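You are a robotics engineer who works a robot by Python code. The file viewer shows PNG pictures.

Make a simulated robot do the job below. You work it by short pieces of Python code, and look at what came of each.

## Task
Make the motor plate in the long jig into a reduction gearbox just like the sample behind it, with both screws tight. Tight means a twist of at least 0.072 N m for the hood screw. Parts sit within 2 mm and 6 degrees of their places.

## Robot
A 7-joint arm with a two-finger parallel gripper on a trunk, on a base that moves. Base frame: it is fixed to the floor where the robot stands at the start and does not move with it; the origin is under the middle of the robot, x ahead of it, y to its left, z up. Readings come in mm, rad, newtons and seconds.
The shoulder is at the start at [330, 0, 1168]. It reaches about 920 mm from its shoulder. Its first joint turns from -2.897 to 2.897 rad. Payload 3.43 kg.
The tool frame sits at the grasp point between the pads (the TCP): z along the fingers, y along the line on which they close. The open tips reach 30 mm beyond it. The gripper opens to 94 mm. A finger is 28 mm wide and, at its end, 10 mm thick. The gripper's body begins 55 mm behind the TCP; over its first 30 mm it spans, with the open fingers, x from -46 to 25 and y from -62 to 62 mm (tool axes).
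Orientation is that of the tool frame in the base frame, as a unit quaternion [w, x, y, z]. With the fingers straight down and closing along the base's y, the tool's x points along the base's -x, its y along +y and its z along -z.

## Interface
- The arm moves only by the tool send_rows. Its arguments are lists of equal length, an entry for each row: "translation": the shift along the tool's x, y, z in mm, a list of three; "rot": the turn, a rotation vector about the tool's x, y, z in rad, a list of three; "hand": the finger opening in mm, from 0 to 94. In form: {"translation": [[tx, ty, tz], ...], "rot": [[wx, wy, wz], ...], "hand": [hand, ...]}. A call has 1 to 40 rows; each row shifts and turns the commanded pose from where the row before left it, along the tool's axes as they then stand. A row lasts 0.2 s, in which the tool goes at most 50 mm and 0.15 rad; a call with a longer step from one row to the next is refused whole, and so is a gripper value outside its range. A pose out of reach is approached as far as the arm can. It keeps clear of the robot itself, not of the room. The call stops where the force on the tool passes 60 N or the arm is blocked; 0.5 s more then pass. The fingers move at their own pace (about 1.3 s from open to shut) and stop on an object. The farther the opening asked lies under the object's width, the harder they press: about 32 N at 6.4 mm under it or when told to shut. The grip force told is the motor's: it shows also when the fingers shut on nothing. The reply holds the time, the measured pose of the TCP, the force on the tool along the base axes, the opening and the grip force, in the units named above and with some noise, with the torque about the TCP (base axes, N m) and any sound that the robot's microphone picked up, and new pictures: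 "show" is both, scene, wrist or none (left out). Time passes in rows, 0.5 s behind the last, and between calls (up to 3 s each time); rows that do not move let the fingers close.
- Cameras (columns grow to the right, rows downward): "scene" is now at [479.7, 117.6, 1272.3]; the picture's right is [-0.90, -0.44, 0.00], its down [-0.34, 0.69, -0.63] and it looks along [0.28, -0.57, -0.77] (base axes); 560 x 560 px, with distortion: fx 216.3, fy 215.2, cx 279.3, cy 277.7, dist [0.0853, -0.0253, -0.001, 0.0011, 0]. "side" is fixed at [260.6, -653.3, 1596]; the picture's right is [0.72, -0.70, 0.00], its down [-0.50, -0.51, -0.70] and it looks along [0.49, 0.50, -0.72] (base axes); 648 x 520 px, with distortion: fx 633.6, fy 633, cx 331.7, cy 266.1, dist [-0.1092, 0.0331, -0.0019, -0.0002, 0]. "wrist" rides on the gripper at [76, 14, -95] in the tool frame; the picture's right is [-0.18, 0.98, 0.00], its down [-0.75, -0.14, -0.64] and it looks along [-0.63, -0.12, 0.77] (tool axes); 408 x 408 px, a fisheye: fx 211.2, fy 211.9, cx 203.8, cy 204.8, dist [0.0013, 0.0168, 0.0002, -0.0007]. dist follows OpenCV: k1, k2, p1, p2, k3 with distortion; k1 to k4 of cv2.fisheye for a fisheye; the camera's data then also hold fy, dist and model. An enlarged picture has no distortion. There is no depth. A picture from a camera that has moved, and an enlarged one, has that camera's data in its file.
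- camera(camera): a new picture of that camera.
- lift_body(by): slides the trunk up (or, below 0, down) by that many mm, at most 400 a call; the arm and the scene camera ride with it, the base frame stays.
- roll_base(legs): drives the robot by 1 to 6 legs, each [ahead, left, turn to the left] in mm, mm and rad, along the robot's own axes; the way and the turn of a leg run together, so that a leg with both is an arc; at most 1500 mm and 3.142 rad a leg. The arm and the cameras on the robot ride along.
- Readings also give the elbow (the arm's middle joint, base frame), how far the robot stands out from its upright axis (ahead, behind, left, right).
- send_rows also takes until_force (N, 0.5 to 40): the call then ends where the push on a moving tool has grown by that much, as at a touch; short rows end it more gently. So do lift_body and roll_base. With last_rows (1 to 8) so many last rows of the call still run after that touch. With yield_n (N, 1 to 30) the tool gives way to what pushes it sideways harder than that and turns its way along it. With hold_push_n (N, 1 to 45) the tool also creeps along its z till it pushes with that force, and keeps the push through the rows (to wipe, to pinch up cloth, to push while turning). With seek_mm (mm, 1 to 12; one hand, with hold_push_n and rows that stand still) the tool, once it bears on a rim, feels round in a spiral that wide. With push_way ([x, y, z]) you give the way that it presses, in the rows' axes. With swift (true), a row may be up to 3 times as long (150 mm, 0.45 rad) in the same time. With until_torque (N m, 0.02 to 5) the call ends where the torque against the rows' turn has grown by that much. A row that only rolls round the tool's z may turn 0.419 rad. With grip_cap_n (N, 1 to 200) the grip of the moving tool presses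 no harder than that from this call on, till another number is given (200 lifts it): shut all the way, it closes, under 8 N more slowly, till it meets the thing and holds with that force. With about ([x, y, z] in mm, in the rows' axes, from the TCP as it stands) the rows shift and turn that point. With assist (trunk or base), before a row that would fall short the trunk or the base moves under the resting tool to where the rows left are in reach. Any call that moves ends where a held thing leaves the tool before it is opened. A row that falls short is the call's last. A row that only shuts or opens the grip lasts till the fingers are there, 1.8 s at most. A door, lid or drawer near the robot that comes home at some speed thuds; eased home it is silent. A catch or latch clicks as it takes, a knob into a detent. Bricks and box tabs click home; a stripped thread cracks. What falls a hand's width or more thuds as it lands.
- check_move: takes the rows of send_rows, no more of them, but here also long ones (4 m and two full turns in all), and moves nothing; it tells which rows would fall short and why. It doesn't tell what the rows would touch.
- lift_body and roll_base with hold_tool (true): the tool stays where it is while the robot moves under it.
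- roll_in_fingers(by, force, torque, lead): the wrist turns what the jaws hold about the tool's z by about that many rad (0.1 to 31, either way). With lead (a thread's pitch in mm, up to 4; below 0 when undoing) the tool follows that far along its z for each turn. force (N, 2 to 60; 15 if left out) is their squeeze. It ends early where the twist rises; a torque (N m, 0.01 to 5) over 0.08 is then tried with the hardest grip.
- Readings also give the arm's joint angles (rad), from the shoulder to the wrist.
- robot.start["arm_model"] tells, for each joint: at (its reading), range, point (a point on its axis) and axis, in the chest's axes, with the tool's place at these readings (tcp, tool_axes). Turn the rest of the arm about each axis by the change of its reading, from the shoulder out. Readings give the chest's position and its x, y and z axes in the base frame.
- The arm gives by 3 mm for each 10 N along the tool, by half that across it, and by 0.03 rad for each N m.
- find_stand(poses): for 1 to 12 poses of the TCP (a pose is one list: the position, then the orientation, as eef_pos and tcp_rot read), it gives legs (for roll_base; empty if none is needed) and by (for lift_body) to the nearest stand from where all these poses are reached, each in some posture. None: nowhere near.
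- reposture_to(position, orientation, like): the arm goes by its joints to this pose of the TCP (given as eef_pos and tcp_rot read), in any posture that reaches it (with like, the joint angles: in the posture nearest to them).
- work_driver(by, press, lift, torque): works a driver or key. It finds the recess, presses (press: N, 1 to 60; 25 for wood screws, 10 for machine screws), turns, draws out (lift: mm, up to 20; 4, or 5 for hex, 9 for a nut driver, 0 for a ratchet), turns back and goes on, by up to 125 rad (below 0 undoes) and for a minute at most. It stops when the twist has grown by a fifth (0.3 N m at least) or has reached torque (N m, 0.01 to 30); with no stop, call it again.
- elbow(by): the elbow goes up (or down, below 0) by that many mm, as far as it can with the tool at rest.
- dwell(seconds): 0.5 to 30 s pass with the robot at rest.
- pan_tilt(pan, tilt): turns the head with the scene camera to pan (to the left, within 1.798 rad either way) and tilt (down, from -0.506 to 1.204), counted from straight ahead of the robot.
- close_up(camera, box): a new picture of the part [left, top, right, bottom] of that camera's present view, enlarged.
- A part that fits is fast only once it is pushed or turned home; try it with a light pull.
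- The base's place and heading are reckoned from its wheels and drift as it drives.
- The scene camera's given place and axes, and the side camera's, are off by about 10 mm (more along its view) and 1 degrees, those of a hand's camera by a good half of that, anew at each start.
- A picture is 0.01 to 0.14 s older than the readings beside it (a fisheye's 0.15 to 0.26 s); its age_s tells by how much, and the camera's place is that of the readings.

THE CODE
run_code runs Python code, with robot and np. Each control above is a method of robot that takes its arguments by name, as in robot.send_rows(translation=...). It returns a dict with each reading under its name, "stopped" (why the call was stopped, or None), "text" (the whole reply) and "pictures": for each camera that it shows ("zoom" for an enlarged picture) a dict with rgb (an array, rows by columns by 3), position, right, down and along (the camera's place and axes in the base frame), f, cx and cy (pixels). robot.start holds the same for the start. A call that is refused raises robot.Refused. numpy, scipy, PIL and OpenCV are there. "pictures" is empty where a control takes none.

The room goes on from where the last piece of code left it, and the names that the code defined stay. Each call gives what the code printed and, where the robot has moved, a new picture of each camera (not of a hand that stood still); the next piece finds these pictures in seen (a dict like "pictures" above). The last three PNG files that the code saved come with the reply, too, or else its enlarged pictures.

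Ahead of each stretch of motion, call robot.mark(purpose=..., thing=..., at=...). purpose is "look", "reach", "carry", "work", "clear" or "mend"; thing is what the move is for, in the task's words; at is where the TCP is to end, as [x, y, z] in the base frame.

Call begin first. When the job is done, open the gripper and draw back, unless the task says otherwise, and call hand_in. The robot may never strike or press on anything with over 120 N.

Request:
begin()

```text
The code runs in /workdir/runs/start0.
time: 0.0
eef_pos: [349.0, -420.7, 1073.8]
tcp_rot: [0.0, 0.0, 1.0, 0.0]
wrist_force: [-0.4, -0.6, 0.6]
ft_torque: [0.01, -0.01, 0.02]
opening: 93.8
finger_force: 0.0
joint angles: [2.515, 1.737, -1.319, 2.236, 1.857, -1.662, -0.244]
elbow: [55.4, -242.6, 1238.2]
trunk travel left (down, up): [-363.0, 247.0]
robot x, y, heading: [-2.4, -3.6, -0.003]
stands out: [531.0, 450.0, 290.0, 482.0]
chest position: [329.1, -0.3, 1167.9]
chest axes: [[1.0, 0.0, 0.0], [0.0, 1.0, 0.0001], [0.0, -0.0001, 1.0]]
head pan, tilt: [-1.117, 0.883]
at 0 s; pictures: scene, wrist, side
```

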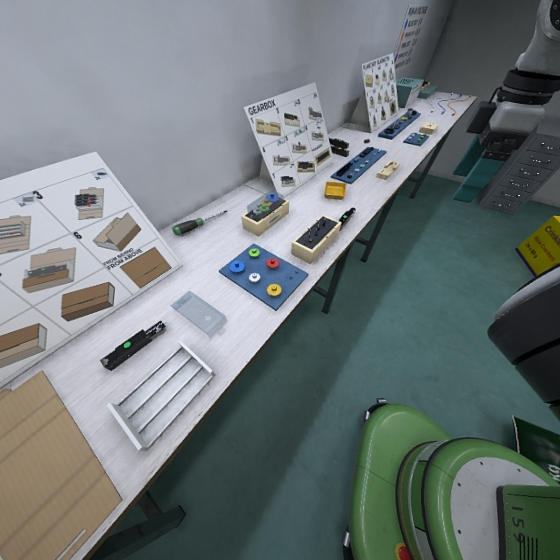

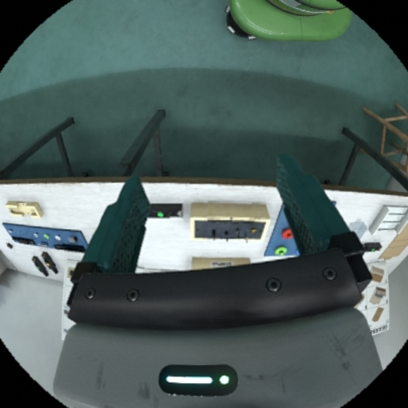

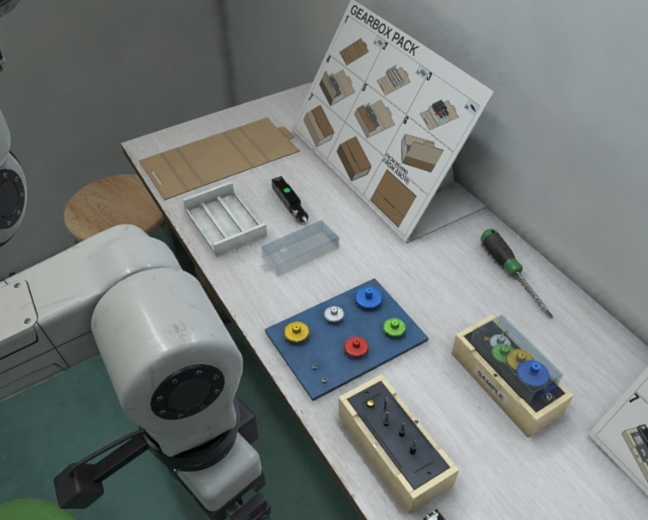

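```python
from PIL import Image
import cv2, json
print(robot.start.keys())
for k,v in robot.start['pictures'].items():
    print(k, {a:b for a,b in v.items() if a!='rgb'})
print(robot.start['arm_model'])
def save(p,name):
    Image.fromarray(p['rgb']).save(name)
def zoom(cam,box,name=None):
    r=robot.close_up(camera=cam,box=box)
    p=r['pictures']['zoom']
    if name: save(p,name)
    return p
z1=zoom('scene',[240,78,340,198],'a.png')
z2=zoom('side',[445,300,585,440],'b.png')
z3=zoom('side',[330,370,470,515],'c.png')
print({a:b for a,b in z1.items() if a!='rgb'}, z1['rgb'].shape)
```

```text
dict_keys(['stopped', 'text', 'time', 'eef_pos', 'tcp_rot', 'wrist_force', 'ft_torque', 'opening', 'finger_force', 'joint angles', 'elbow', 'trunk travel left (down, up)', 'robot x, y, heading', 'stands out', 'chest position', 'chest axes', 'head pan, tilt', 'pictures', 'arm_model'])
scene {'position': array([ 479.7,  117.6, 1272.3]), 'right': array([-0.899, -0.438,  0.   ]), 'down': array([-0.3384,  0.6946, -0.6349]), 'along': array([ 0.2781, -0.5707, -0.7726]), 'f': 216.3, 'cx': 279.3, 'cy': 277.7, 'fy': 215.2, 'dist': array([ 0.0853, -0.0253, -0.001 ,  0.0011,  0.    ]), 'model': 'radial', 'age_s': 0.017}
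wrist {'position': array([ 272.6, -405.2, 1169.9]), 'right': array([ 0.1846,  0.9828, -0.0013]), 'down': array([ 0.7533, -0.1406,  0.6424]), 'along': array([ 0.6313, -0.1196, -0.7664]), 'f': 211.2, 'cx': 203.8, 'cy': 204.8, 'fy': 211.9, 'dist': array([ 0.0013,  0.0168,  0.0002, -0.0007]), 'model': 'fisheye', 'age_s': 0.222}
side {'position': array([ 260.6, -653.3, 1596. ]), 'right': array([ 0.7182, -0.6958,  0.    ]), 'down': array([-0.4982, -0.5142, -0.6981]), 'along': array([ 0.4858,  0.5014, -0.716 ]), 'f': 633.6, 'cx': 331.7, 'cy': 266.1, 'fy': 633.0, 'dist': array([-0.1092,  0.0331, -0.0019, -0.0002,  0.    ]), 'model': 'radial', 'age_s': 0.088}
{'at': [2.51519, 1.7373, -1.31912, 2.23612, 1.85755, -1.66173, -0.24417], 'range': [[-2.86234, 2.86234], [-1.15192, 2.16421], [-2.56563, 2.56563], [0.03491, 2.56563], [-2.86234, 2.86234], [-2.00713, 2.00713], [-3.00197, 3.00197]], 'point': [[0.0, 0.1, 100.2], [0.0, 0.1, 0.2], [-89.0, -64.3, 18.7], [-273.9, -242.9, 71.0], [-181.8, -303.0, 91.1], [18.7, -419.7, 111.5], [18.7, -419.7, 41.5]], 'axis': [[0.0, -0.0001, -1.0], [-0.5863, 0.8101, -0.0001], [-0.7989, -0.5782, 0.1658], [-0.016, 0.296, 0.9551], [0.9662, -0.2413, 0.0909], [-0.2423, -0.9702, 0.0004], [0.0001, -0.0004, -1.0]], 'slides': [False, False, False, False, False, False, False], 'tcp': [18.7, -419.8, -93.5], 'tool_axes': [[-1.0, 0.0006, -0.0001], [0.0006, 1.0, -0.0004], [0.0001, -0.0004, -1.0]]}
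{'position': array([ 479.7,  117.6, 1272.3]), 'right': array([-0.899, -0.438,  0.   ]), 'down': array([-0.3384,  0.6946, -0.6349]), 'along': array([ 0.2781, -0.5707, -0.7726]), 'f': 1082.4, 'cx': 227.8, 'cy': 953.3, 'age_s': 0.017} (560, 560, 3)
at 0 s; pictures: a.png, b.png, c.png
```

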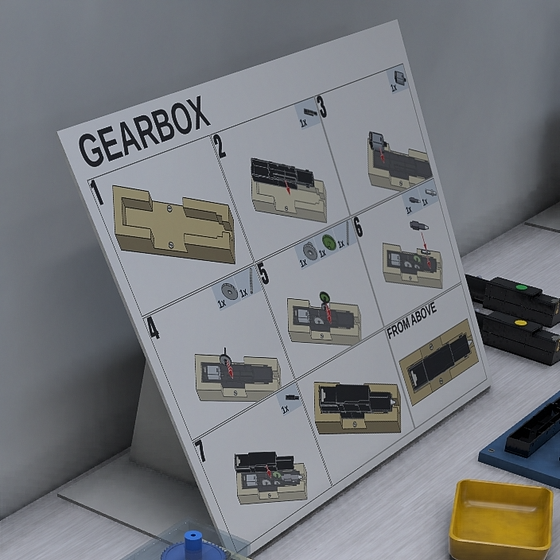

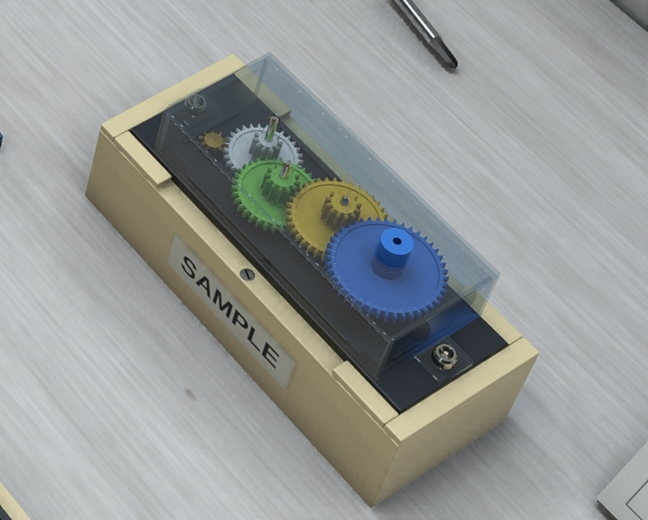

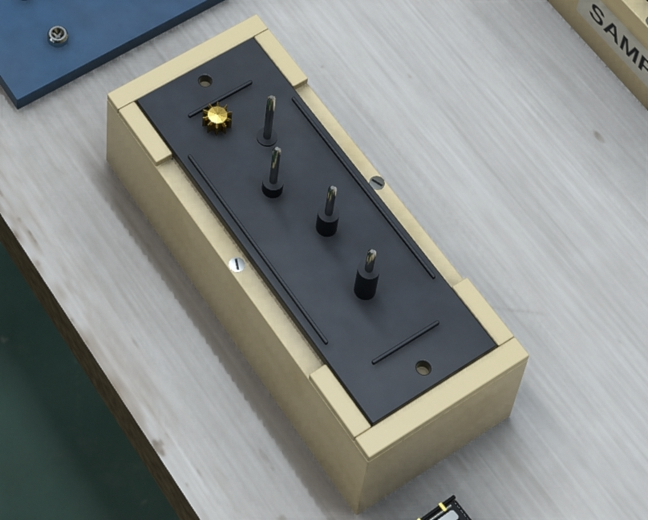

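```python
z4=zoom('side',[260,270,435,405],'a.png')
z5=zoom('side',[250,205,355,290],'b.png')
z6=zoom('side',[465,220,575,325],'c.png')
```

```text
at 0 s; pictures: a.png, b.png, c.png
```

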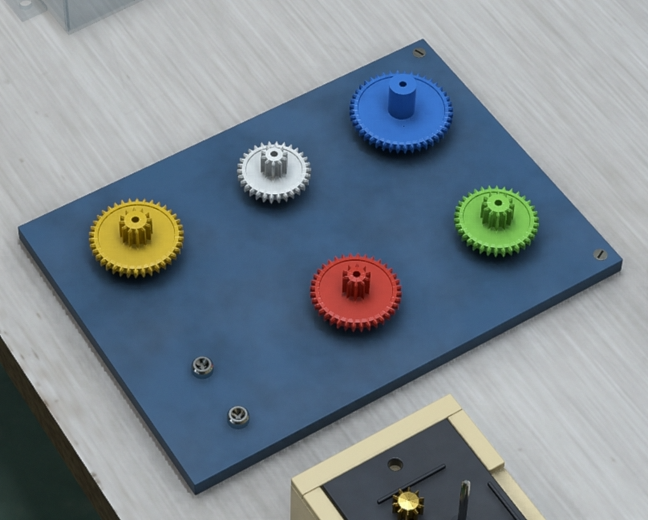

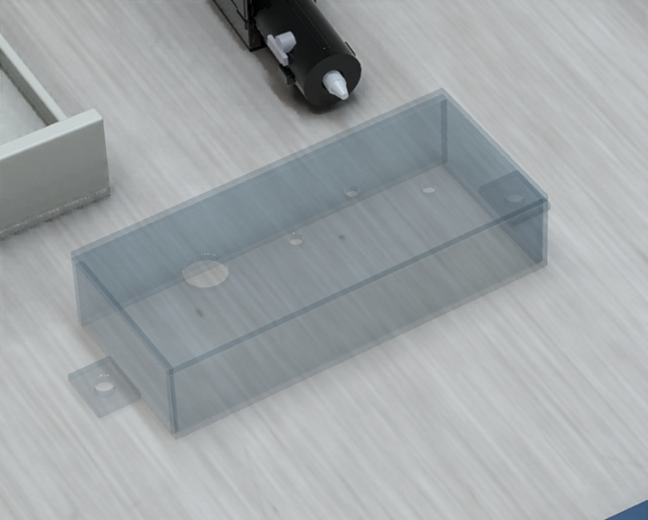

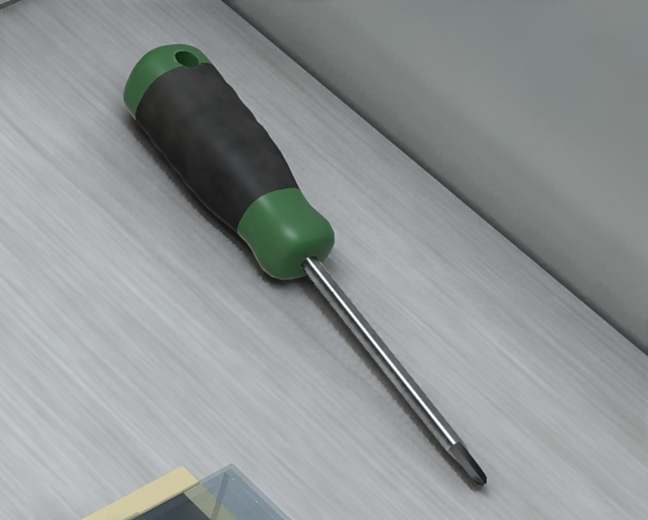

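```python
s1=zoom('scene',[215,230,310,315],'a.png')
s2=zoom('scene',[280,195,360,275],'b.png')
s3=zoom('scene',[230,180,300,245],'c.png')
```

```text
at 0 s; pictures: a.png, b.png, c.png
```

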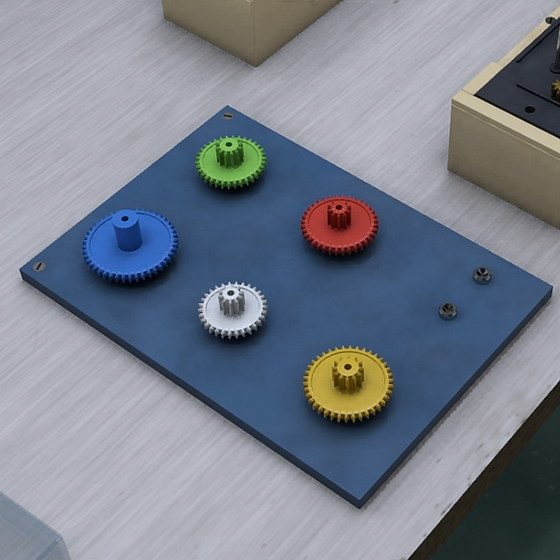

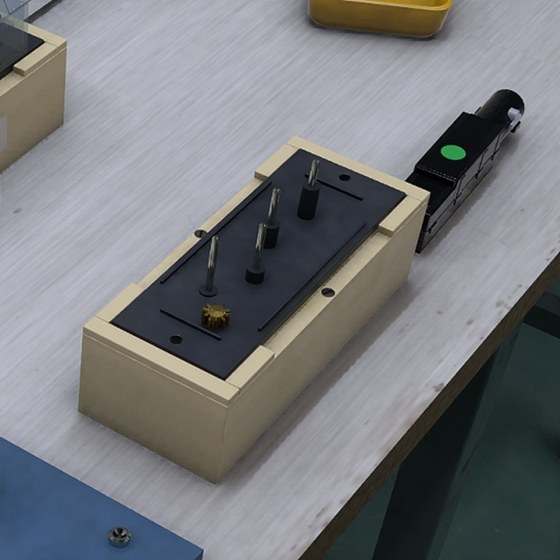

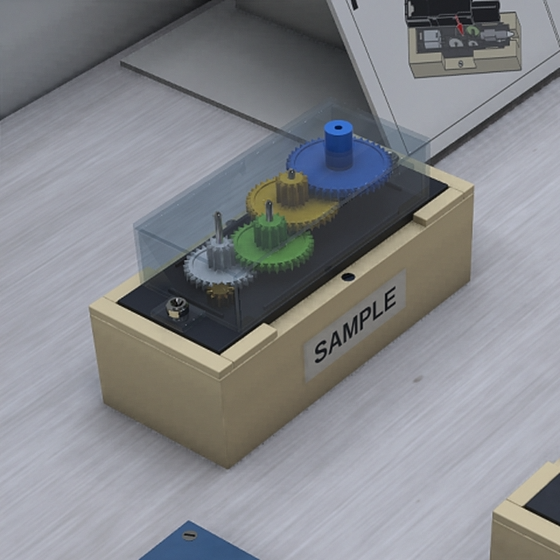

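```python
a=zoom('side',[300,355,340,392],'a.png')
b=zoom('side',[515,365,580,420],'b.png')
c=zoom('side',[462,312,527,367],'c.png')
print(a['f'],b['f'])
```

```text
8768.9 5697.8
at 0 s; pictures: a.png, b.png, c.png
```

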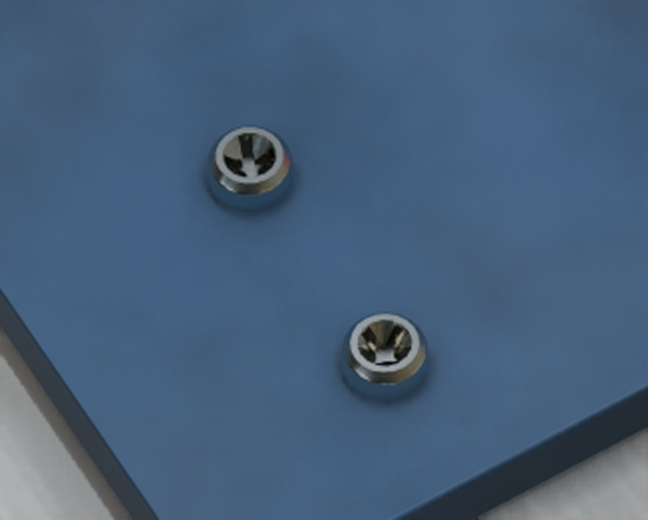

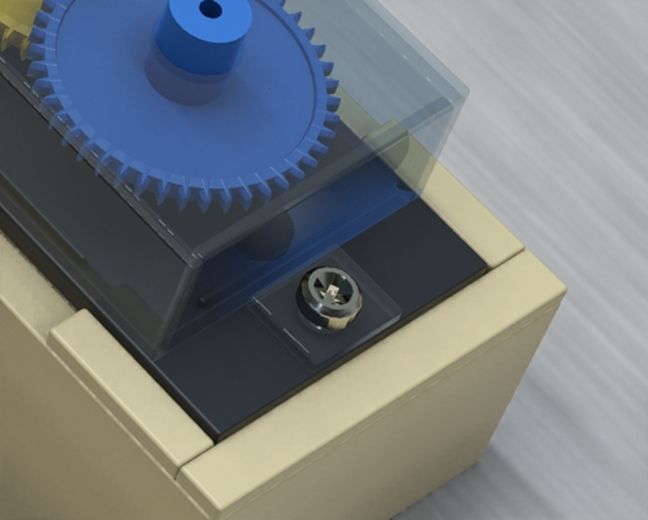

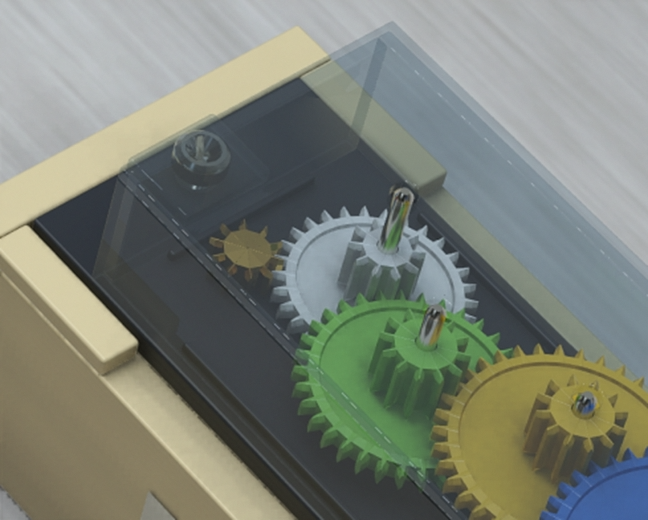

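```python
w1=zoom('wrist',[185,185,275,275],'a.png')
w2=zoom('wrist',[250,195,320,265],'b.png')
w3=zoom('wrist',[50,110,360,340],'c.png')
print({a:b for a,b in w1.items() if a!='rgb'}, w1['rgb'].shape)
print({a:b for a,b in w3.items() if a!='rgb'}, w3['rgb'].shape)
```

```text
{'position': array([ 272.6, -405.2, 1169.9]), 'right': array([ 0.1846,  0.9828, -0.0013]), 'down': array([ 0.7533, -0.1406,  0.6424]), 'along': array([ 0.6313, -0.1196, -0.7664]), 'f': 892.9, 'cx': 82.5, 'cy': 87.6, 'age_s': 0.222} (408, 408, 3)
{'position': array([ 272.6, -405.2, 1169.9]), 'right': array([ 0.1846,  0.9828, -0.0013]), 'down': array([ 0.7533, -0.1406,  0.6424]), 'along': array([ 0.6313, -0.1196, -0.7664]), 'f': 190.0, 'cx': 201.4, 'cy': 171.5, 'age_s': 0.222} (408, 408, 3)
at 0 s; pictures: a.png, b.png, c.png
```

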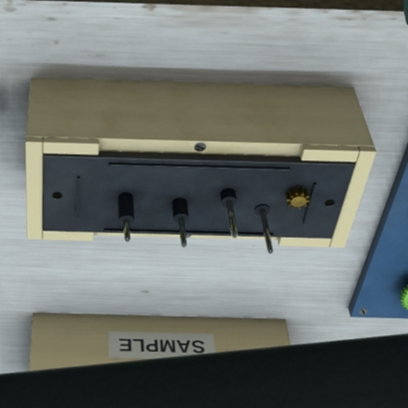

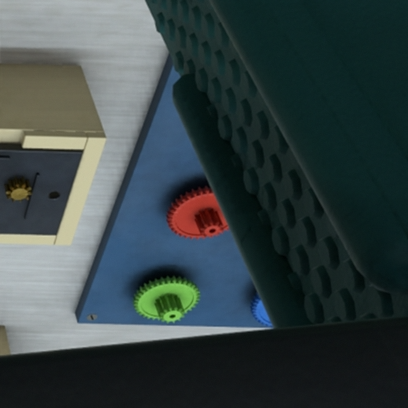

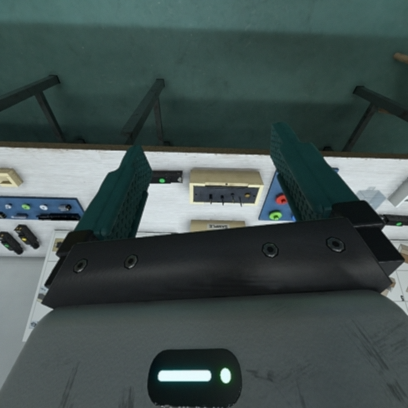

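```python
from scipy.spatial.transform import Rotation as Rot
from scipy.optimize import least_squares
np.set_printoptions(precision=2,suppress=True,linewidth=150)
def camR(p):
    R=np.array([p['right'],p['down'],p['along']],float).T
    u,s,vt=np.linalg.svd(R); return u@vt
def normpt(p,uv):
    uv=np.array(uv,float)
    if 'dist' in p:
        K=np.array([[p['f'],0,p['cx']],[0,p['fy'],p['cy']],[0,0,1]])
        if p['model']=='fisheye':
            x=cv2.fisheye.undistortPoints(uv.reshape(1,1,2),K,np.array(p['dist'])).ravel()
        else:
            x=cv2.undistortPoints(uv.reshape(1,1,2),K,np.array(p['dist'])).ravel()
        return np.array([x[0],x[1],1.])
    return np.array([(uv[0]-p['cx'])/p['f'],(uv[1]-p['cy'])/p.get('fy',p['f']),1.])
def ray(p,uv):
    d=camR(p)@normpt(p,uv); return np.array(p['position'],float),d/np.linalg.norm(d)
def tri(obs):
    A=np.zeros((3,3));b=np.zeros(3);rs=[ray(p,uv) for p,uv in obs]
    for o,d in rs:
        M=np.eye(3)-np.outer(d,d);A+=M;b+=M@o
    X=np.linalg.solve(A,b)
    return X,np.array([np.linalg.norm(np.cross(X-o,d)) for o,d in rs])
def onz(p,uv,z):
    o,d=ray(p,uv); return o+d*(z-o[2])/d[2]
F={'pin1':[(z3,(271,97)),(s2,(215,238)),(w1,(270,251))],
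'pin2':[(z3,(277,148)),(s2,(263,225)),(w1,(235,236))],
'pin3':[(z3,(332,187)),(s2,(277,189)),(w1,(184,245))],
'pin4':[(z3,(372,251)),(s2,(316,161)),(w1,(127,240))],
'h1':[(z3,(205,81)),(s2,(176,339)),(w1,(329,202))],
'h2':[(z3,(423,368)),(s2,(345,177)),(w1,(57,195))],
'pinion':[(z3,(217,115)),(s2,(215,313)),(w1,(298,200))],
'white':[(z4,(274,154)),(s1,(231,292))],
'green':[(z4,(498,203)),(s1,(229,145)),(w2,(173,316))],
'yellow':[(z4,(135,219)),(s1,(347,367))],
'blue':[(z4,(402,84)),(s1,(125,218))],
'red':[(z4,(356,274)),(s1,(340,207)),(w2,(212,231))],
'sA':[(z4,(202,364)),(s1,(448,308))],
'sB':[(z4,(238,414)),(s1,(482,273))],
}
for k,v in F.items(): print(k,*tri(v))
```

```text
pin1 [ 624.9  -376.93  882.09] [2.59 6.39 3.99]
pin2 [ 610.1  -393.21  882.36] [2.64 6.44 3.98]
pin3 [ 612.57 -418.32  882.47] [2.54 6.02 3.65]
pin4 [ 604.02 -445.15  882.04] [2.26 5.92 3.83]
h1 [ 625.97 -342.71  854.23] [2.55 6.47 4.06]
h2 [ 596.49 -479.35  853.41] [1.86 5.42 3.73]
pinion [ 615.59 -358.92  859.52] [2.48 6.45 4.12]
white [ 708.94 -190.66  831.67] [5.59 5.59]
green [ 759.27 -275.61  833.71] [3.3  7.76 4.62]
yellow [ 642.28 -175.41  832.13] [5.48 5.48]
blue [ 773.97 -204.66  837.04] [5.58 5.58]
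red [ 689.35 -260.68  834.52] [3.19 7.69 4.65]
sA [ 621.56 -238.58  813.71] [4.98 4.98]
sB [ 615.84 -265.88  813.09] [4.85 4.85]
at 0 s; pictures: none, as the robot has not moved
```

```python
g1=zoom('scene',[440,110,540,215],'a.png')
g2=zoom('wrist',[65,160,185,285],'b.png')
g3=zoom('wrist',[255,140,375,265],'c.png')
```

```text
at 0 s; pictures: a.png, b.png, c.png
```

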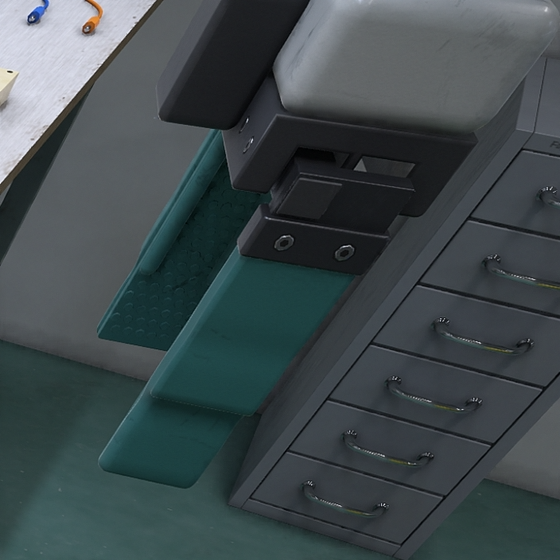

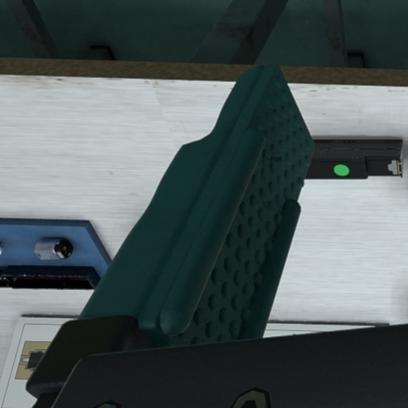

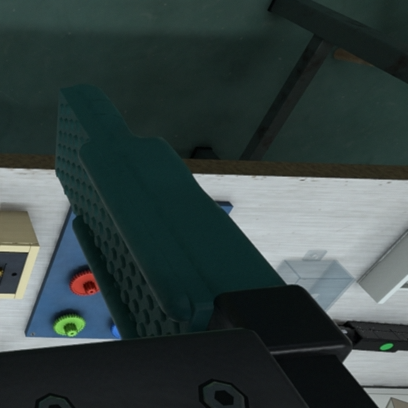

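```python
def show(p,name,scale=2,gamma=1.0,pts=None,grid=0,crop=None):
    im=p['rgb'].astype(float)/255
    im=(im**gamma*255).astype(np.uint8)
    ox=oy=0
    if crop is not None:
        ox,oy=crop[0],crop[1]; im=im[crop[1]:crop[3],crop[0]:crop[2]]
    im=cv2.resize(im,None,fx=scale,fy=scale,interpolation=cv2.INTER_CUBIC)
    im=np.ascontiguousarray(im)
    T=lambda u,v:(int(round(((u-ox+0.5)*scale-0.5)*16)),int(round(((v-oy+0.5)*scale-0.5)*16)))
    if pts is not None:
        for u,v in pts:
            if abs(u)<5000 and abs(v)<5000: cv2.circle(im,T(u,v),20,(255,0,255),-1,cv2.LINE_AA,4)
    Image.fromarray(im).save(name)
gl=zoom('wrist',[100,165,168,233]); gr=zoom('wrist',[255,145,323,213])
show(gl,'a.png',2,0.5); show(gr,'b.png',2,0.5)
gs=zoom('scene',[448,140,512,208]); show(gs,'c.png',1.5,0.6)
```

```text
at 0 s; pictures: a.png, b.png, c.png
```

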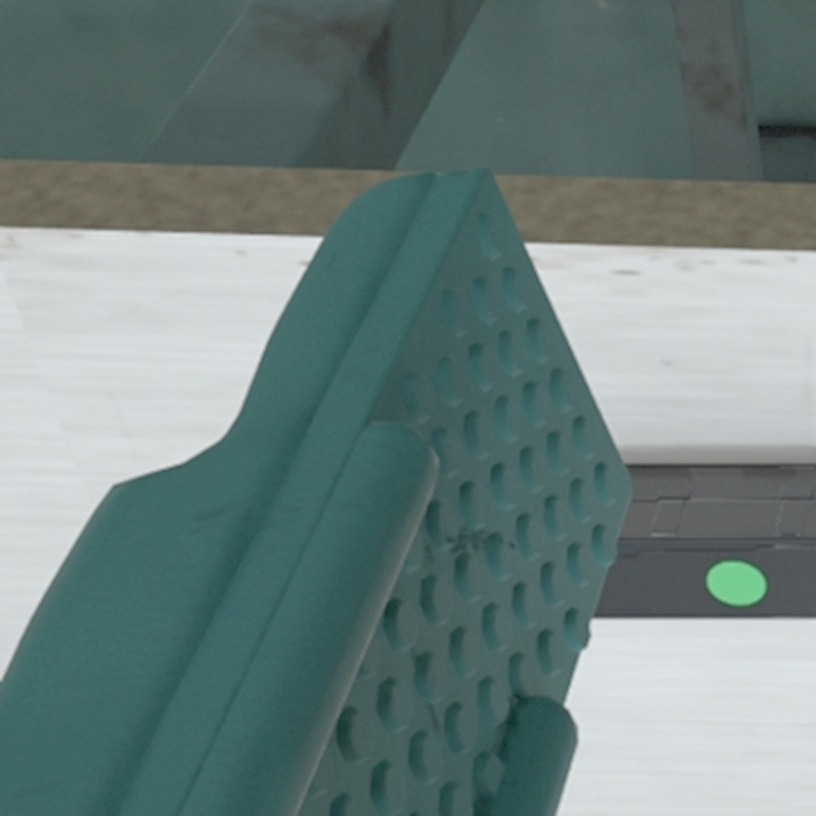

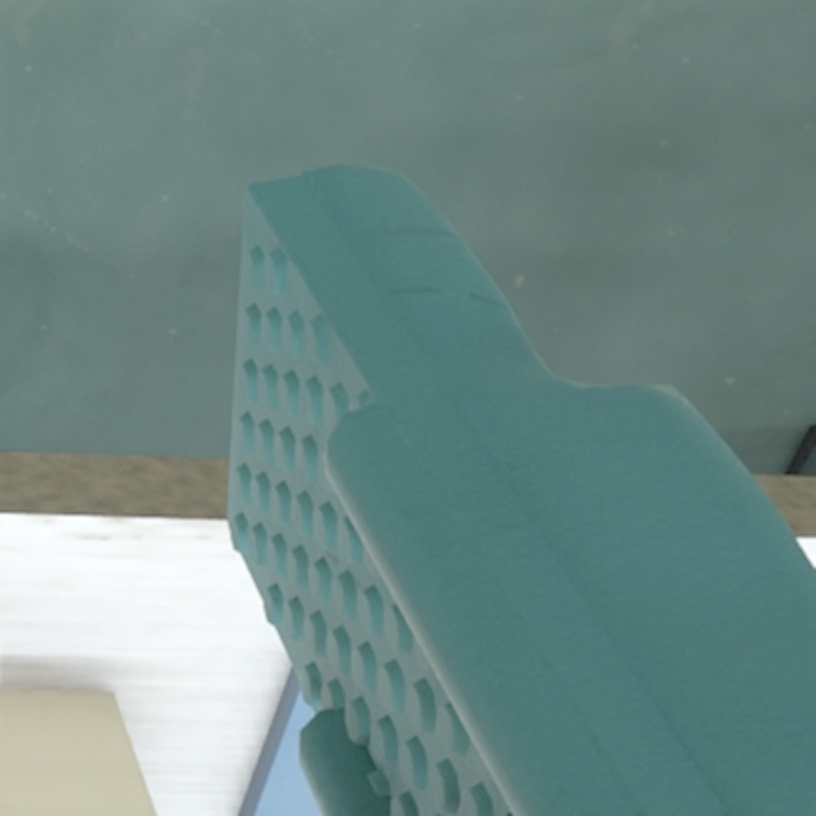

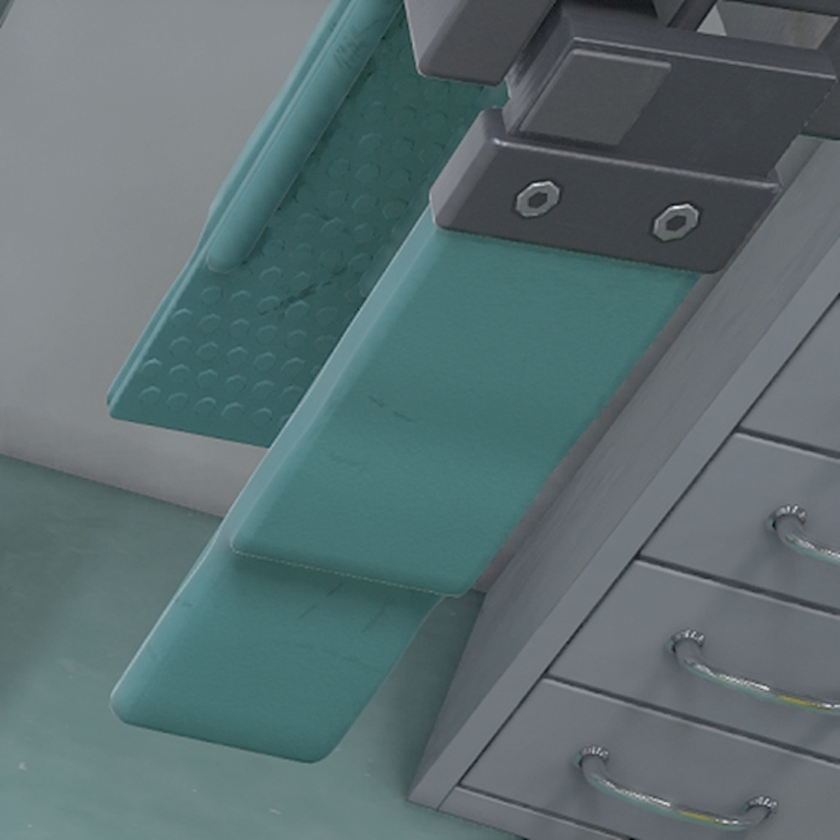

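```python
def q2R(q): return Rot.from_quat([q[1],q[2],q[3],q[0]]).as_matrix()
def R2q(R):
    q=Rot.from_matrix(R).as_quat(); return [float(q[3]),float(q[0]),float(q[1]),float(q[2])]
r=robot.close_up(camera='wrist',box=[100,165,168,233])
print(r['text']); print(r.keys())
r=robot.camera(camera='wrist'); print(r['text'])
P0=np.array(robot.start['eef_pos']);R0=q2R(robot.start['tcp_rot'])
print(robot.start['eef_pos'],robot.start['tcp_rot'])
print('cam in tool',R0.T@(gl['position']-P0), (R0.T@camR(gl)).T)
for p,uv,y in [(gl,(243.3,83.8),-46.9),(gl,(314.8,238.8),-46.9),(gr,(124.3,92.3),46.9),(gr,(113.8,259.8),46.9),(gl,(185,211),-46.9),(gl,(258,350),-46.9),(gr,(187,200),46.9)]:
    o,d=ray(p,uv); o=R0.T@(o-P0); d=R0.T@d
    print(o+d*(y-o[1])/d[1])
hs=zoom('scene',[165,280,235,345]); save(hs,'a.png')
ds=zoom('scene',[165,190,235,250]); save(ds,'b.png')
```

```text
5.22 times; it has an f, cx and cy of its own
dict_keys(['stopped', 'text', '5.22 times; it has an f, cx and cy of its own', 'pictures'])
taken
[349.0, -420.7, 1073.8] [0.0, 0.0, 1.0, 0.0]
cam in tool [ 76.4  15.5 -96.1] [[-0.18  0.98  0.  ]
 [-0.75 -0.14 -0.64]
 [-0.63 -0.12  0.77]]
[  6.15 -46.9   32.62]
[-22.  -46.9  32.7]
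[19.15 46.9   8.04]
[-4.28 46.9   8.63]
[  6.1  -46.9    4.88]
[-16.88 -46.9    4.26]
[ 18.39  46.9  -13.23]
at 0 s; pictures: a.png, b.png
```

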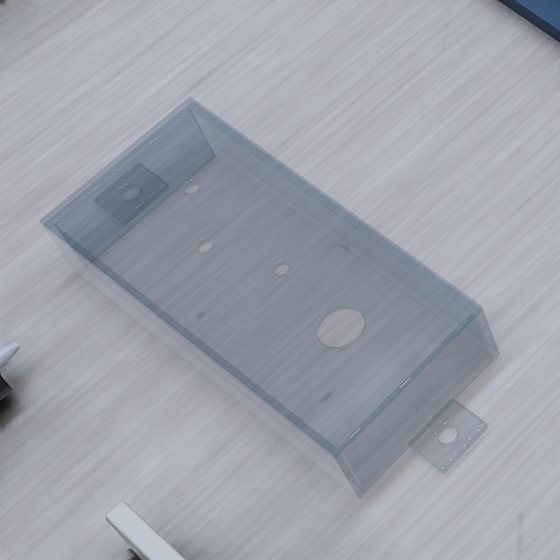

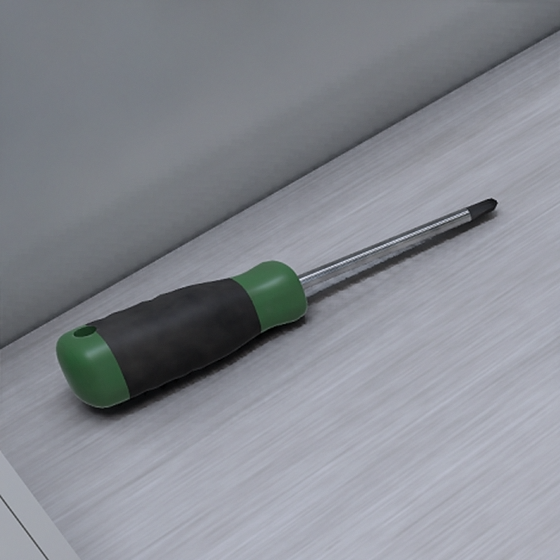

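```python
for i in range(4):
    p=robot.camera(camera='wrist')['pictures']['wrist']; print(p['position'],p['right']*100,p['along']*100,p['age_s'])
F2={'Hbig':[(z5,(206,271)),(hs,(341,328))],
'H3':[(z5,(296,239)),(hs,(281,268))],
'H2':[(z5,(352,191)),(hs,(205,246))],
'H1':[(z5,(428,188)),(hs,(191,187))],
'HtabB':[(z5,(104,383)),(hs,(448,435))],
'HtabA':[(z5,(514,197)),(hs,(131,192))],
'Hc1':[(z5,(72,255)),(hs,(336,456))],
'Hc2':[(z5,(171,371)),(hs,(481,307))],
'Hc3':[(z5,(548,198)),(hs,(191,97))],
'Hc4':[(z5,(441,89)),(hs,(40,221))],
'Hb2':[(z5,(175,437)),(hs,(499,355))],
'dtip':[(z6,(484,483)),(ds,(496,203))],
'dneck':[(z6,(311,262)),(ds,(301,280))],
'dhole':[(z6,(187,59)),(ds,(85,331))],
}
for k,v in F2.items(): print(k,*tri(v))
print(robot.check_move(translation=[[0,0,0]],rot=[[0,0,0]],hand=[94]))
```

```text
[ 272.6 -405.2 1169.9] [18.46 98.28 -0.13] [ 63.13 -11.96 -76.64] 0.222
[ 272.6 -405.2 1169.9] [18.46 98.28 -0.13] [ 63.13 -11.96 -76.64] 0.222
[ 272.6 -405.2 1169.9] [18.46 98.28 -0.13] [ 63.13 -11.96 -76.64] 0.222
[ 272.6 -405.2 1169.9] [18.46 98.28 -0.13] [ 63.13 -11.96 -76.64] 0.222
Hbig [739.82 -31.58 829.9 ] [6.98 6.98]
H3 [767.32 -39.64 829.71] [6.7 6.7]
H2 [792.48 -35.96 829.28] [6.86 6.86]
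H1 [809.67 -50.2  829.08] [6.53 6.53]
HtabB [704.71 -25.46 805.67] [6.81 6.81]
HtabA [844.58 -50.27 802.75] [6.52 6.52]
Hc1 [716.81   0.09 830.04] [6.87 6.87]
Hc2 [707.53 -54.27 829.98] [6.39 6.39]
Hc3 [832.66 -76.72 828.04] [6.36 6.36]
Hc4 [842.3  -21.44 828.54] [6.65 6.65]
Hb2 [707.05 -53.67 803.25] [6.6 6.6]
dtip [ 968.97 -436.47  803.87] [4.41 4.41]
dneck [1004.12 -342.4   812.25] [5.17 5.17]
dhole [1041.06 -259.46  829.94] [5.23 5.23]
{'stopped': None, 'text': 'every row is in reach', 'every row is in reach': '', 'pictures': {}}
at 0 s; pictures: scene, wrist, side
```

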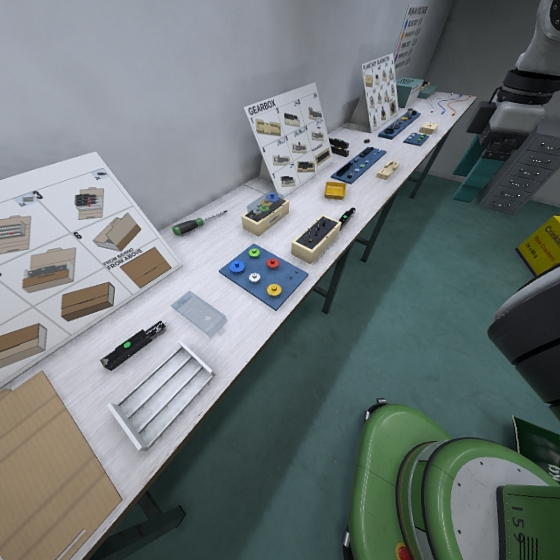

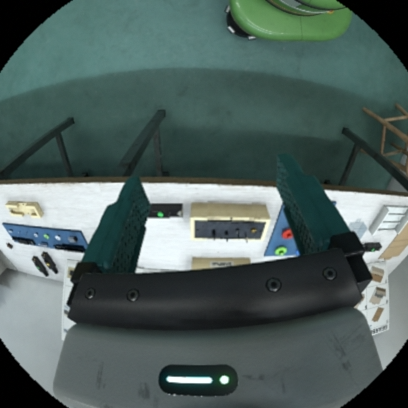

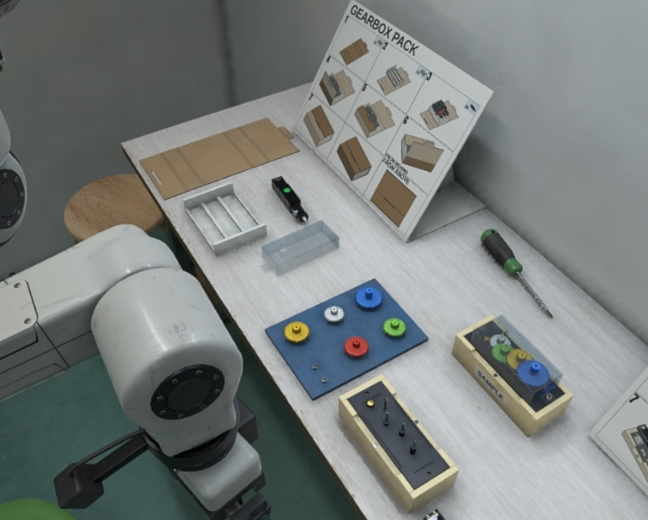

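```python
MP=np.array([76,14.3,-95.])
MR=R0.T@camR(gl)
# nominal mount has its right axis level in the tool frame
al=MR[:,2]; rt=np.array([al[1],-al[0],0]); rt/=np.linalg.norm(rt); MRn=np.array([rt,np.cross(al,rt),al]).T
print(Rot.from_matrix(MRn@MR.T).as_rotvec()*1000)
MR=MRn
def toolpose(p):
    R=camR(p)@MR.T; return np.array(p['position'])-R@MP,R
def which(p):
    if 'cam' in p: return p['cam']
    s=p['rgb'].shape
    return {(408,408):'wrist',(560,560):'scene',(520,648):'side'}[s[:2]]
COR={'wrist':np.zeros(6),'scene':np.zeros(6),'side':np.zeros(6)}
def campose(p,cor=None):
    c=(cor or COR)[which(p)]
    if '_R' not in p: p['_R']=camR(p)
    R=p['_R']
    return np.array(p['position'])+R@c[:3], R@cv2.Rodrigues(c[3:]/1000)[0]
def ray(p,uv):
    o,R=campose(p); d=R@normpt(p,uv); return o,d/np.linalg.norm(d)
def proj(p,X,cor=None):
    o,R=campose(p,cor); x=(np.atleast_2d(X)-o)@R
    if 'dist' in p:
        K=np.array([[p['f'],0,p['cx']],[0,p['fy'],p['cy']],[0,0,1]])
        if p['model']=='fisheye':
            u=cv2.fisheye.projectPoints(x.reshape(-1,1,3),np.zeros(3),np.zeros(3),K,np.array(p['dist']))[0].reshape(-1,2)
        else: u=cv2.projectPoints(x,np.zeros(3),np.zeros(3),K,np.array(p['dist']))[0].reshape(-1,2)
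    else: u=x[:,:2]/x[:,2:]*p['f']+[p['cx'],p['cy']]
    return u[0] if np.ndim(X)==1 else u
OBS={**F,**F2}
# finger obs: (picture, uv, sx, sy, opening, toolpose)
T0=toolpose(gl)
FING=[(gl,(243.3,83.8),1,-1,94,T0),(gl,(314.8,238.8),-1,-1,94,T0),(gr,(124.3,92.3),1,1,94,T0),(gr,(113.8,259.8),-1,1,94,T0),(gs,(110/1.5,415/1.5),-1,-1,94,T0)]
LEVEL=[['pin1','pin2','pin3','pin4'],['h1','h2'],['sA','sB'],['Hbig','H1','H2','H3'],['HtabA','HtabB']]
def BA(verbose=True):
    names=list(OBS); cams=['wrist','scene','side']
    x0=np.concatenate([COR[c] for c in cams]+[np.zeros(3)]+[tri([(o[0],o[1]) for o in OBS[n]])[0] for n in names])
    def res(x,rep=False):
        cor={c:x[6*i:6*i+6] for i,c in enumerate(cams)}; g=x[18:21]; X=x[21:].reshape(-1,3); out=[]
        out+=list(cor['wrist']/[4,4,5,7,7,7])+list(cor['scene']/[7,7,10,12,12,12])+list(cor['side']/[7,7,10,12,12,12])+list(g/[0.5,0.7,0.3])
        def e(p,uv,P,s=1):
            d=np.linalg.norm(P-p['position']); mm=(proj(p,P,cor)-uv)*d/p['f']
            return mm,mm/(s*np.hypot(0.15,0.8*d/p['f']))
        for n,P in zip(names,X):
            ee=[e(o[0],o[1],P,*o[2:]) for o in OBS[n]]
            for a,b in ee: out+=list(b)
            if rep: print(n,P,[ (which(o[0])[:2],np.round(a,1).tolist()) for o,(a,b) in zip(OBS[n],ee)])
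        for p,uv,sx,sy,op,(P,R) in FING:
            a,b=e(p,uv,P+R@[sx*(14+g[0]),sy*(op/2+g[1]),30+g[2]]); out+=list(b)
            if rep: print('fing',which(p),sx,sy,op,a)
        for L in LEVEL:
            z=np.array([X[names.index(n),2] for n in L]); out+=list((z-z.mean())/0.1)
        return np.array(out)
    s=least_squares(res,x0,loss='soft_l1',f_scale=2)
    for i,c in enumerate(cams): COR[c]=s.x[6*i:6*i+6]
    sd=np.sqrt(np.diag(np.linalg.inv(s.jac.T@s.jac)))
    if verbose: res(s.x,True)
    print(COR,s.x[18:21],'sd',sd[:24],'cost',s.cost)
    return dict(zip(names,s.x[21:].reshape(-1,3)))
PT=BA()
```

```text
[-1.29 -0.25  1.57]
pin1 [ 622.11 -380.84  881.73] [('si', [-0.0, 0.0]), ('sc', [0.2, -0.2]), ('wr', [0.2, 0.2])]
pin2 [ 607.53 -397.21  881.75] [('si', [-0.2, 0.1]), ('sc', [-0.2, -0.1]), ('wr', [-0.1, -0.0])]
pin3 [ 610.11 -422.2   881.78] [('si', [-0.0, 0.2]), ('sc', [-0.2, 0.3]), ('wr', [-0.1, 0.1])]
pin4 [ 601.48 -448.93  881.75] [('si', [-0.0, 0.0]), ('sc', [-0.1, -0.1]), ('wr', [-0.0, -0.1])]
h1 [ 623.16 -346.92  853.47] [('si', [0.1, -0.1]), ('sc', [0.1, 0.2]), ('wr', [-0.0, 0.1])]
h2 [ 593.83 -483.12  853.47] [('si', [0.0, -0.2]), ('sc', [0.1, 0.1]), ('wr', [-0.2, -0.1])]
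pinion [ 612.86 -363.09  858.83] [('si', [0.1, 0.0]), ('sc', [0.1, 0.0]), ('wr', [0.1, 0.0])]
white [ 706.09 -195.91  833.71] [('si', [0.1, -0.1]), ('sc', [0.1, 0.1])]
green [ 755.27 -279.37  833.24] [('si', [-0.1, -0.1]), ('sc', [-0.1, -0.1]), ('wr', [-0.2, -0.2])]
yellow [ 640.38 -181.17  833.18] [('si', [0.1, -0.1]), ('sc', [0.1, 0.1])]
blue [ 769.97 -209.42  839.93] [('si', [0.1, -0.1]), ('sc', [0.1, 0.1])]
red [ 686.03 -264.87  833.58] [('si', [0.0, 0.1]), ('sc', [-0.1, -0.1]), ('wr', [0.2, -0.1])]
sA [ 619.77 -244.18  814.78] [('si', [0.1, 0.0]), ('sc', [0.0, 0.2])]
sB [ 613.94 -271.37  814.77] [('si', [-0.0, -0.1]), ('sc', [0.1, -0.1])]
Hbig [736.35 -37.75 832.36] [('si', [-0.3, 0.1]), ('sc', [-0.1, -0.3])]
H3 [763.39 -45.71 832.39] [('si', [-0.0, 0.0]), ('sc', [-0.0, -0.0])]
H2 [787.95 -42.06 832.39] [('si', [-0.1, 0.2]), ('sc', [-0.1, -0.1])]
H1 [804.8  -56.16 832.4 ] [('si', [0.1, 0.0]), ('sc', [0.0, 0.2])]
HtabB [702.15 -31.64 807.  ] [('si', [-0.1, 0.1]), ('sc', [-0.1, -0.1])]
HtabA [838.76 -56.3  807.01] [('si', [0.1, -0.1]), ('sc', [0.1, 0.1])]
Hc1 [714.01  -6.2  831.56] [('si', [-0.0, 0.0]), ('sc', [-0.0, -0.0])]
Hc2 [704.87 -60.29 831.48] [('si', [0.1, -0.1]), ('sc', [0.1, 0.1])]
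Hc3 [827.16 -82.43 831.9 ] [('si', [0.1, -0.1]), ('sc', [0.1, 0.1])]
Hc4 [836.32 -27.76 832.78] [('si', [0.1, -0.1]), ('sc', [0.1, 0.1])]
Hb2 [704.42 -59.72 804.75] [('si', [-0.1, 0.1]), ('sc', [-0.1, -0.1])]
dtip [ 960.69 -437.84  809.36] [('si', [0.0, -0.1]), ('sc', [0.1, 0.1])]
dneck [ 994.89 -344.66  817.92] [('si', [-0.1, 0.2]), ('sc', [-0.2, -0.2])]
dhole [1030.47 -262.54  835.87] [('si', [0.0, -0.0]), ('sc', [0.0, 0.0])]
fing wrist 1 -1 94 [ 0.06 -0.08]
fing wrist -1 -1 94 [-0.03  0.1 ]
fing wrist 1 1 94 [-0.09  0.01]
fing wrist -1 1 94 [ 0.06 -0.03]
fing scene -1 -1 94 [ 0.   -0.03]
{'wrist': array([-3.41, -4.41, -0.19,  1.4 , -1.51, -7.68]), 'scene': array([-2.81, -7.71,  3.21, -0.45,  5.04,  3.75]), 'side': array([ 4.12,  5.16,  3.59, -2.42, -6.66, -4.37])} [-0.58  0.98 -0.02] sd [0.67 0.61 1.73 3.52 4.14 1.77 4.39 2.44 4.66 3.42 3.83 3.09 3.18 3.59 5.41 3.93 4.08 3.44 0.18 0.57 0.3  2.7  1.25 2.01] cost 11.916038969600116
at 0 s; pictures: none, as the robot has not moved
```

```python
from scipy.spatial.transform import Slerp
RD=np.diag([-1.,1,-1])
def Rz(deg): return Rot.from_euler('z',deg,degrees=True).as_matrix()
def Ryaw(deg): return Rz(deg)@RD
LOG=[]; S={'hand':94.}
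def now():
    p=robot.camera(camera='wrist')['pictures']['wrist']; return toolpose(p)
def yaw(R): return np.degrees(np.arctan2(-R[0,1],R[1,1]))
def plan(wps,v=40,w=0.13,vend=10,blend=25,start=None):
    """wps: list of (P,R,hand); smooth rows through them"""
    P,R=start or now(); Ps=[P];Rs=[R];Hs=[S['hand']]
    for a,b,h in wps:
        Ps.append(np.array(a,float));Rs.append(Rs[-1] if b is None else b);Hs.append(Hs[-1] if h is None else h)
    L=[max(np.linalg.norm(Ps[i+1]-Ps[i]),Rot.from_matrix(Rs[i].T@Rs[i+1]).magnitude()/w*v,1e-3) for i in range(len(wps))]
    s=np.r_[0,np.cumsum(L)]; Ps=np.array(Ps); sl=Slerp(s,Rot.from_matrix(Rs))
    lin=lambda t:np.array([np.interp(t,s,Ps[:,k]) for k in range(3)])
    def pos(t):
        for i in range(1,len(s)-1):
            b=min(blend,L[i-1]/2,L[i]/2)
            if abs(t-s[i])<b:
                u=(t-s[i]+b)/(2*b); return (1-u)**2*lin(s[i]-b)+2*u*(1-u)*Ps[i]+u*u*lin(s[i]+b)
        return lin(t)
    ts=[];t=0;st=0
    while t<s[-1]-1e-6:
        st=min(v,st+max(v/2.5,vend),max(vend,0.45*(s[-1]-t))); t+=st; ts.append(t)
    ts=np.array(ts or [s[-1]]); ts=np.clip(ts*s[-1]/ts[-1],0,s[-1])
    poses=[(pos(t),sl(t).as_matrix(),Hs[min(np.searchsorted(s,t-1e-6),len(Hs)-1)]) for t in ts]
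    return torows(poses,P,R)
def torows(poses,P,R):
    tr=[];ro=[];ha=[]
    for a,b,h in poses:
        tr.append((R.T@(a-P)).tolist()); ro.append(Rot.from_matrix(R.T@b).as_rotvec().tolist()); ha.append(float(h)); P,R=a,b
    return dict(translation=tr,rot=ro,hand=ha)
def report(r):
    P,R=now(); LOG.append((r,P,R)); S['r']=r
    print('t',r['time'],'stop:',r['stopped'],'| P',P,'eef',r['eef_pos'],'yaw %.2f'%yaw(R),'zaxis(mrad)',R[:2,2]*1000,'F',r['wrist_force'],'T',r['ft_torque'],'open',r['opening'],'grip',r['finger_force'])
    known={'stopped','text','time','eef_pos','tcp_rot','wrist_force','ft_torque','opening','finger_force','joint angles','elbow','trunk travel left (down, up)','robot x, y, heading','stands out','chest position','chest axes','head pan, tilt','pictures'}
    ex={k:v for k,v in r.items() if k not in known}
    if ex: print('   ',ex)
    return r
def send(rows,**kw):
    r=robot.send_rows(**rows,**kw); S['hand']=rows['hand'][-1]; return report(r)
def go(wps,v=40,w=0.13,vend=10,blend=25,**kw):
    return send(plan(wps,v,w,vend,blend),**kw)
def zoomat(cam,X,px=None):
    p=robot.camera(camera=cam)['pictures'][cam]; u=proj(p,np.array(X,float)); H,W=p['rgb'].shape[:2]
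    hw=(px or W/6)/2; hh=hw*H/W
    u=[np.clip(u[0],hw,W-hw),np.clip(u[1],hh,H-hh)]
    return zoom(cam,[int(u[0]-hw),int(u[1]-hh),int(u[0]+hw),int(u[1]+hh)])
rows=plan([((612,-365,965),Ryaw(8),50),((706,-196,905),Ryaw(25),30),((706,-196,855),None,30)])
print(len(rows['hand']),robot.check_move(**rows)['text'])
robot.mark(purpose='reach',thing='white gear',at=[706,-196,856])
r=go([((612,-365,965),Ryaw(8),94)],v=48,vend=20)
print(r['text'])
```

```text
17 every row is in reach
t 2.4 stop: None | P [ 611.32 -365.32  965.47] eef [612.2, -364.4, 964.6] yaw 7.89 zaxis(mrad) [-5.51  1.18] F [0.3, -0.3, -0.2] T [-0.01, -0.01, 0.02] open 93.8 grip 0.1
    {"joints allow a turn about the tool's z of": [2.793, -3.142]}
time: 2.4
eef_pos: [612.2, -364.4, 964.6]
tcp_rot: [-0.003, -0.067, 0.998, 0.0]
wrist_force: [0.3, -0.3, -0.2]
ft_torque: [-0.01, -0.01, 0.02]
opening: 93.8
finger_force: 0.1
joint angles: [1.838, 1.627, -1.602, 2.145, 1.602, -1.518, 0.173]
elbow: [268.7, -366.3, 1186.0]
joints allow a turn about the tool's z of: [2.793, -3.142]
trunk travel left (down, up): [-363.0, 247.0]
robot x, y, heading: [-2.4, -3.6, -0.003]
stands out: [660.0, 450.0, 290.0, 432.0]
chest position: [329.2, -0.3, 1168.0]
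chest axes: [[1.0, 0.0, -0.0001], [0.0, 1.0, 0.0001], [0.0001, -0.0001, 1.0]]
head pan, tilt: [-1.117, 0.883]
at 2 s; pictures: scene, wrist, side
```

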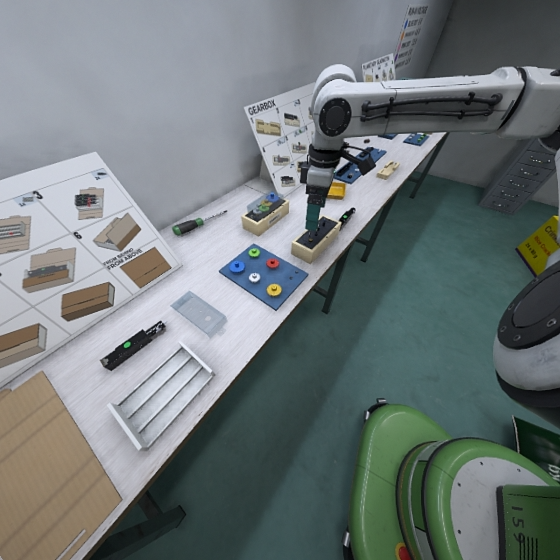

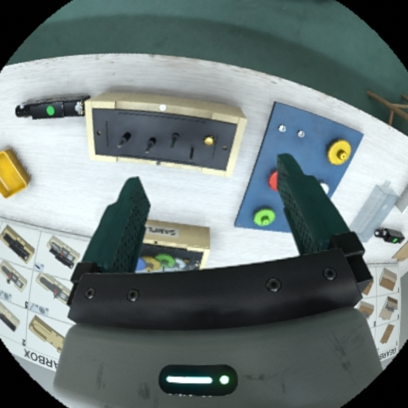

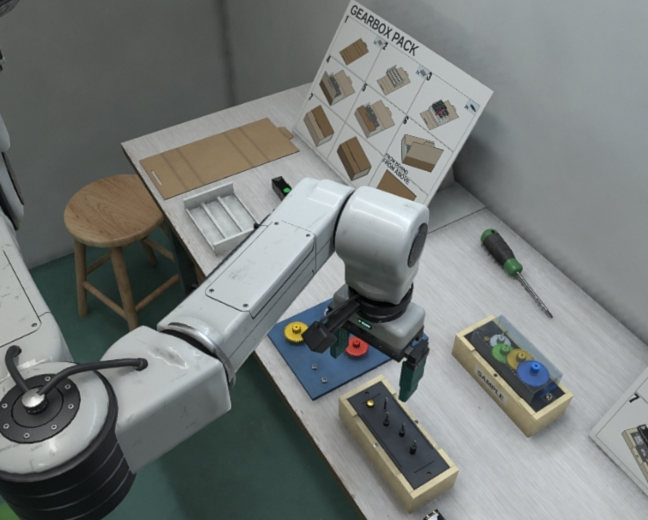

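```python
print(seen['wrist']['position'],seen['wrist']['along']*100,seen['scene']['position'],seen['scene']['along']*100,seen['side']['position'])
print(now())
v1a=zoomat('wrist',(612,-375,865),76); v1b=zoomat('wrist',(602,-450,865),76); v1c=zoomat('wrist',(630,-225,820),84)
def pts(p,names): 
    u=[proj(p,PT[n]) for n in names]; print({n:np.round(a*2+0.5,1).tolist() for n,a in zip(names,u)}); return u
pts(v1a,['pin1','pin2','h1','pinion']);pts(v1b,['pin3','pin4','h2']);pts(v1c,['sA','sB','yellow'])
show(v1a,'a.png',2,0.7);show(v1b,'b.png',2,0.7);show(v1c,'c.png',2,0.8)
```

```text
[ 534.6 -361.7 1060.9] [ 63.74  -3.09 -76.98] [ 479.8  117.5 1272.4] [ 27.8  -57.07 -77.27] [ 260.6 -653.3 1596. ]
(array([ 611.32, -365.32,  965.47]), array([[-0.99, -0.14, -0.01],
       [-0.14,  0.99,  0.  ],
       [ 0.01,  0.  , -1.  ]]))
{'pin1': [357.2, 621.1], 'pin2': [167.5, 484.7], 'h1': [686.2, 493.6], 'pinion': [534.0, 426.6]}
{'pin3': [691.9, 583.2], 'pin4': [431.4, 518.6], 'h2': [210.0, 373.3]}
{'sA': [235.8, 409.9], 'sB': [95.2, 384.4], 'yellow': [590.6, 542.6]}
at 2 s; pictures: a.png, b.png, c.png
```

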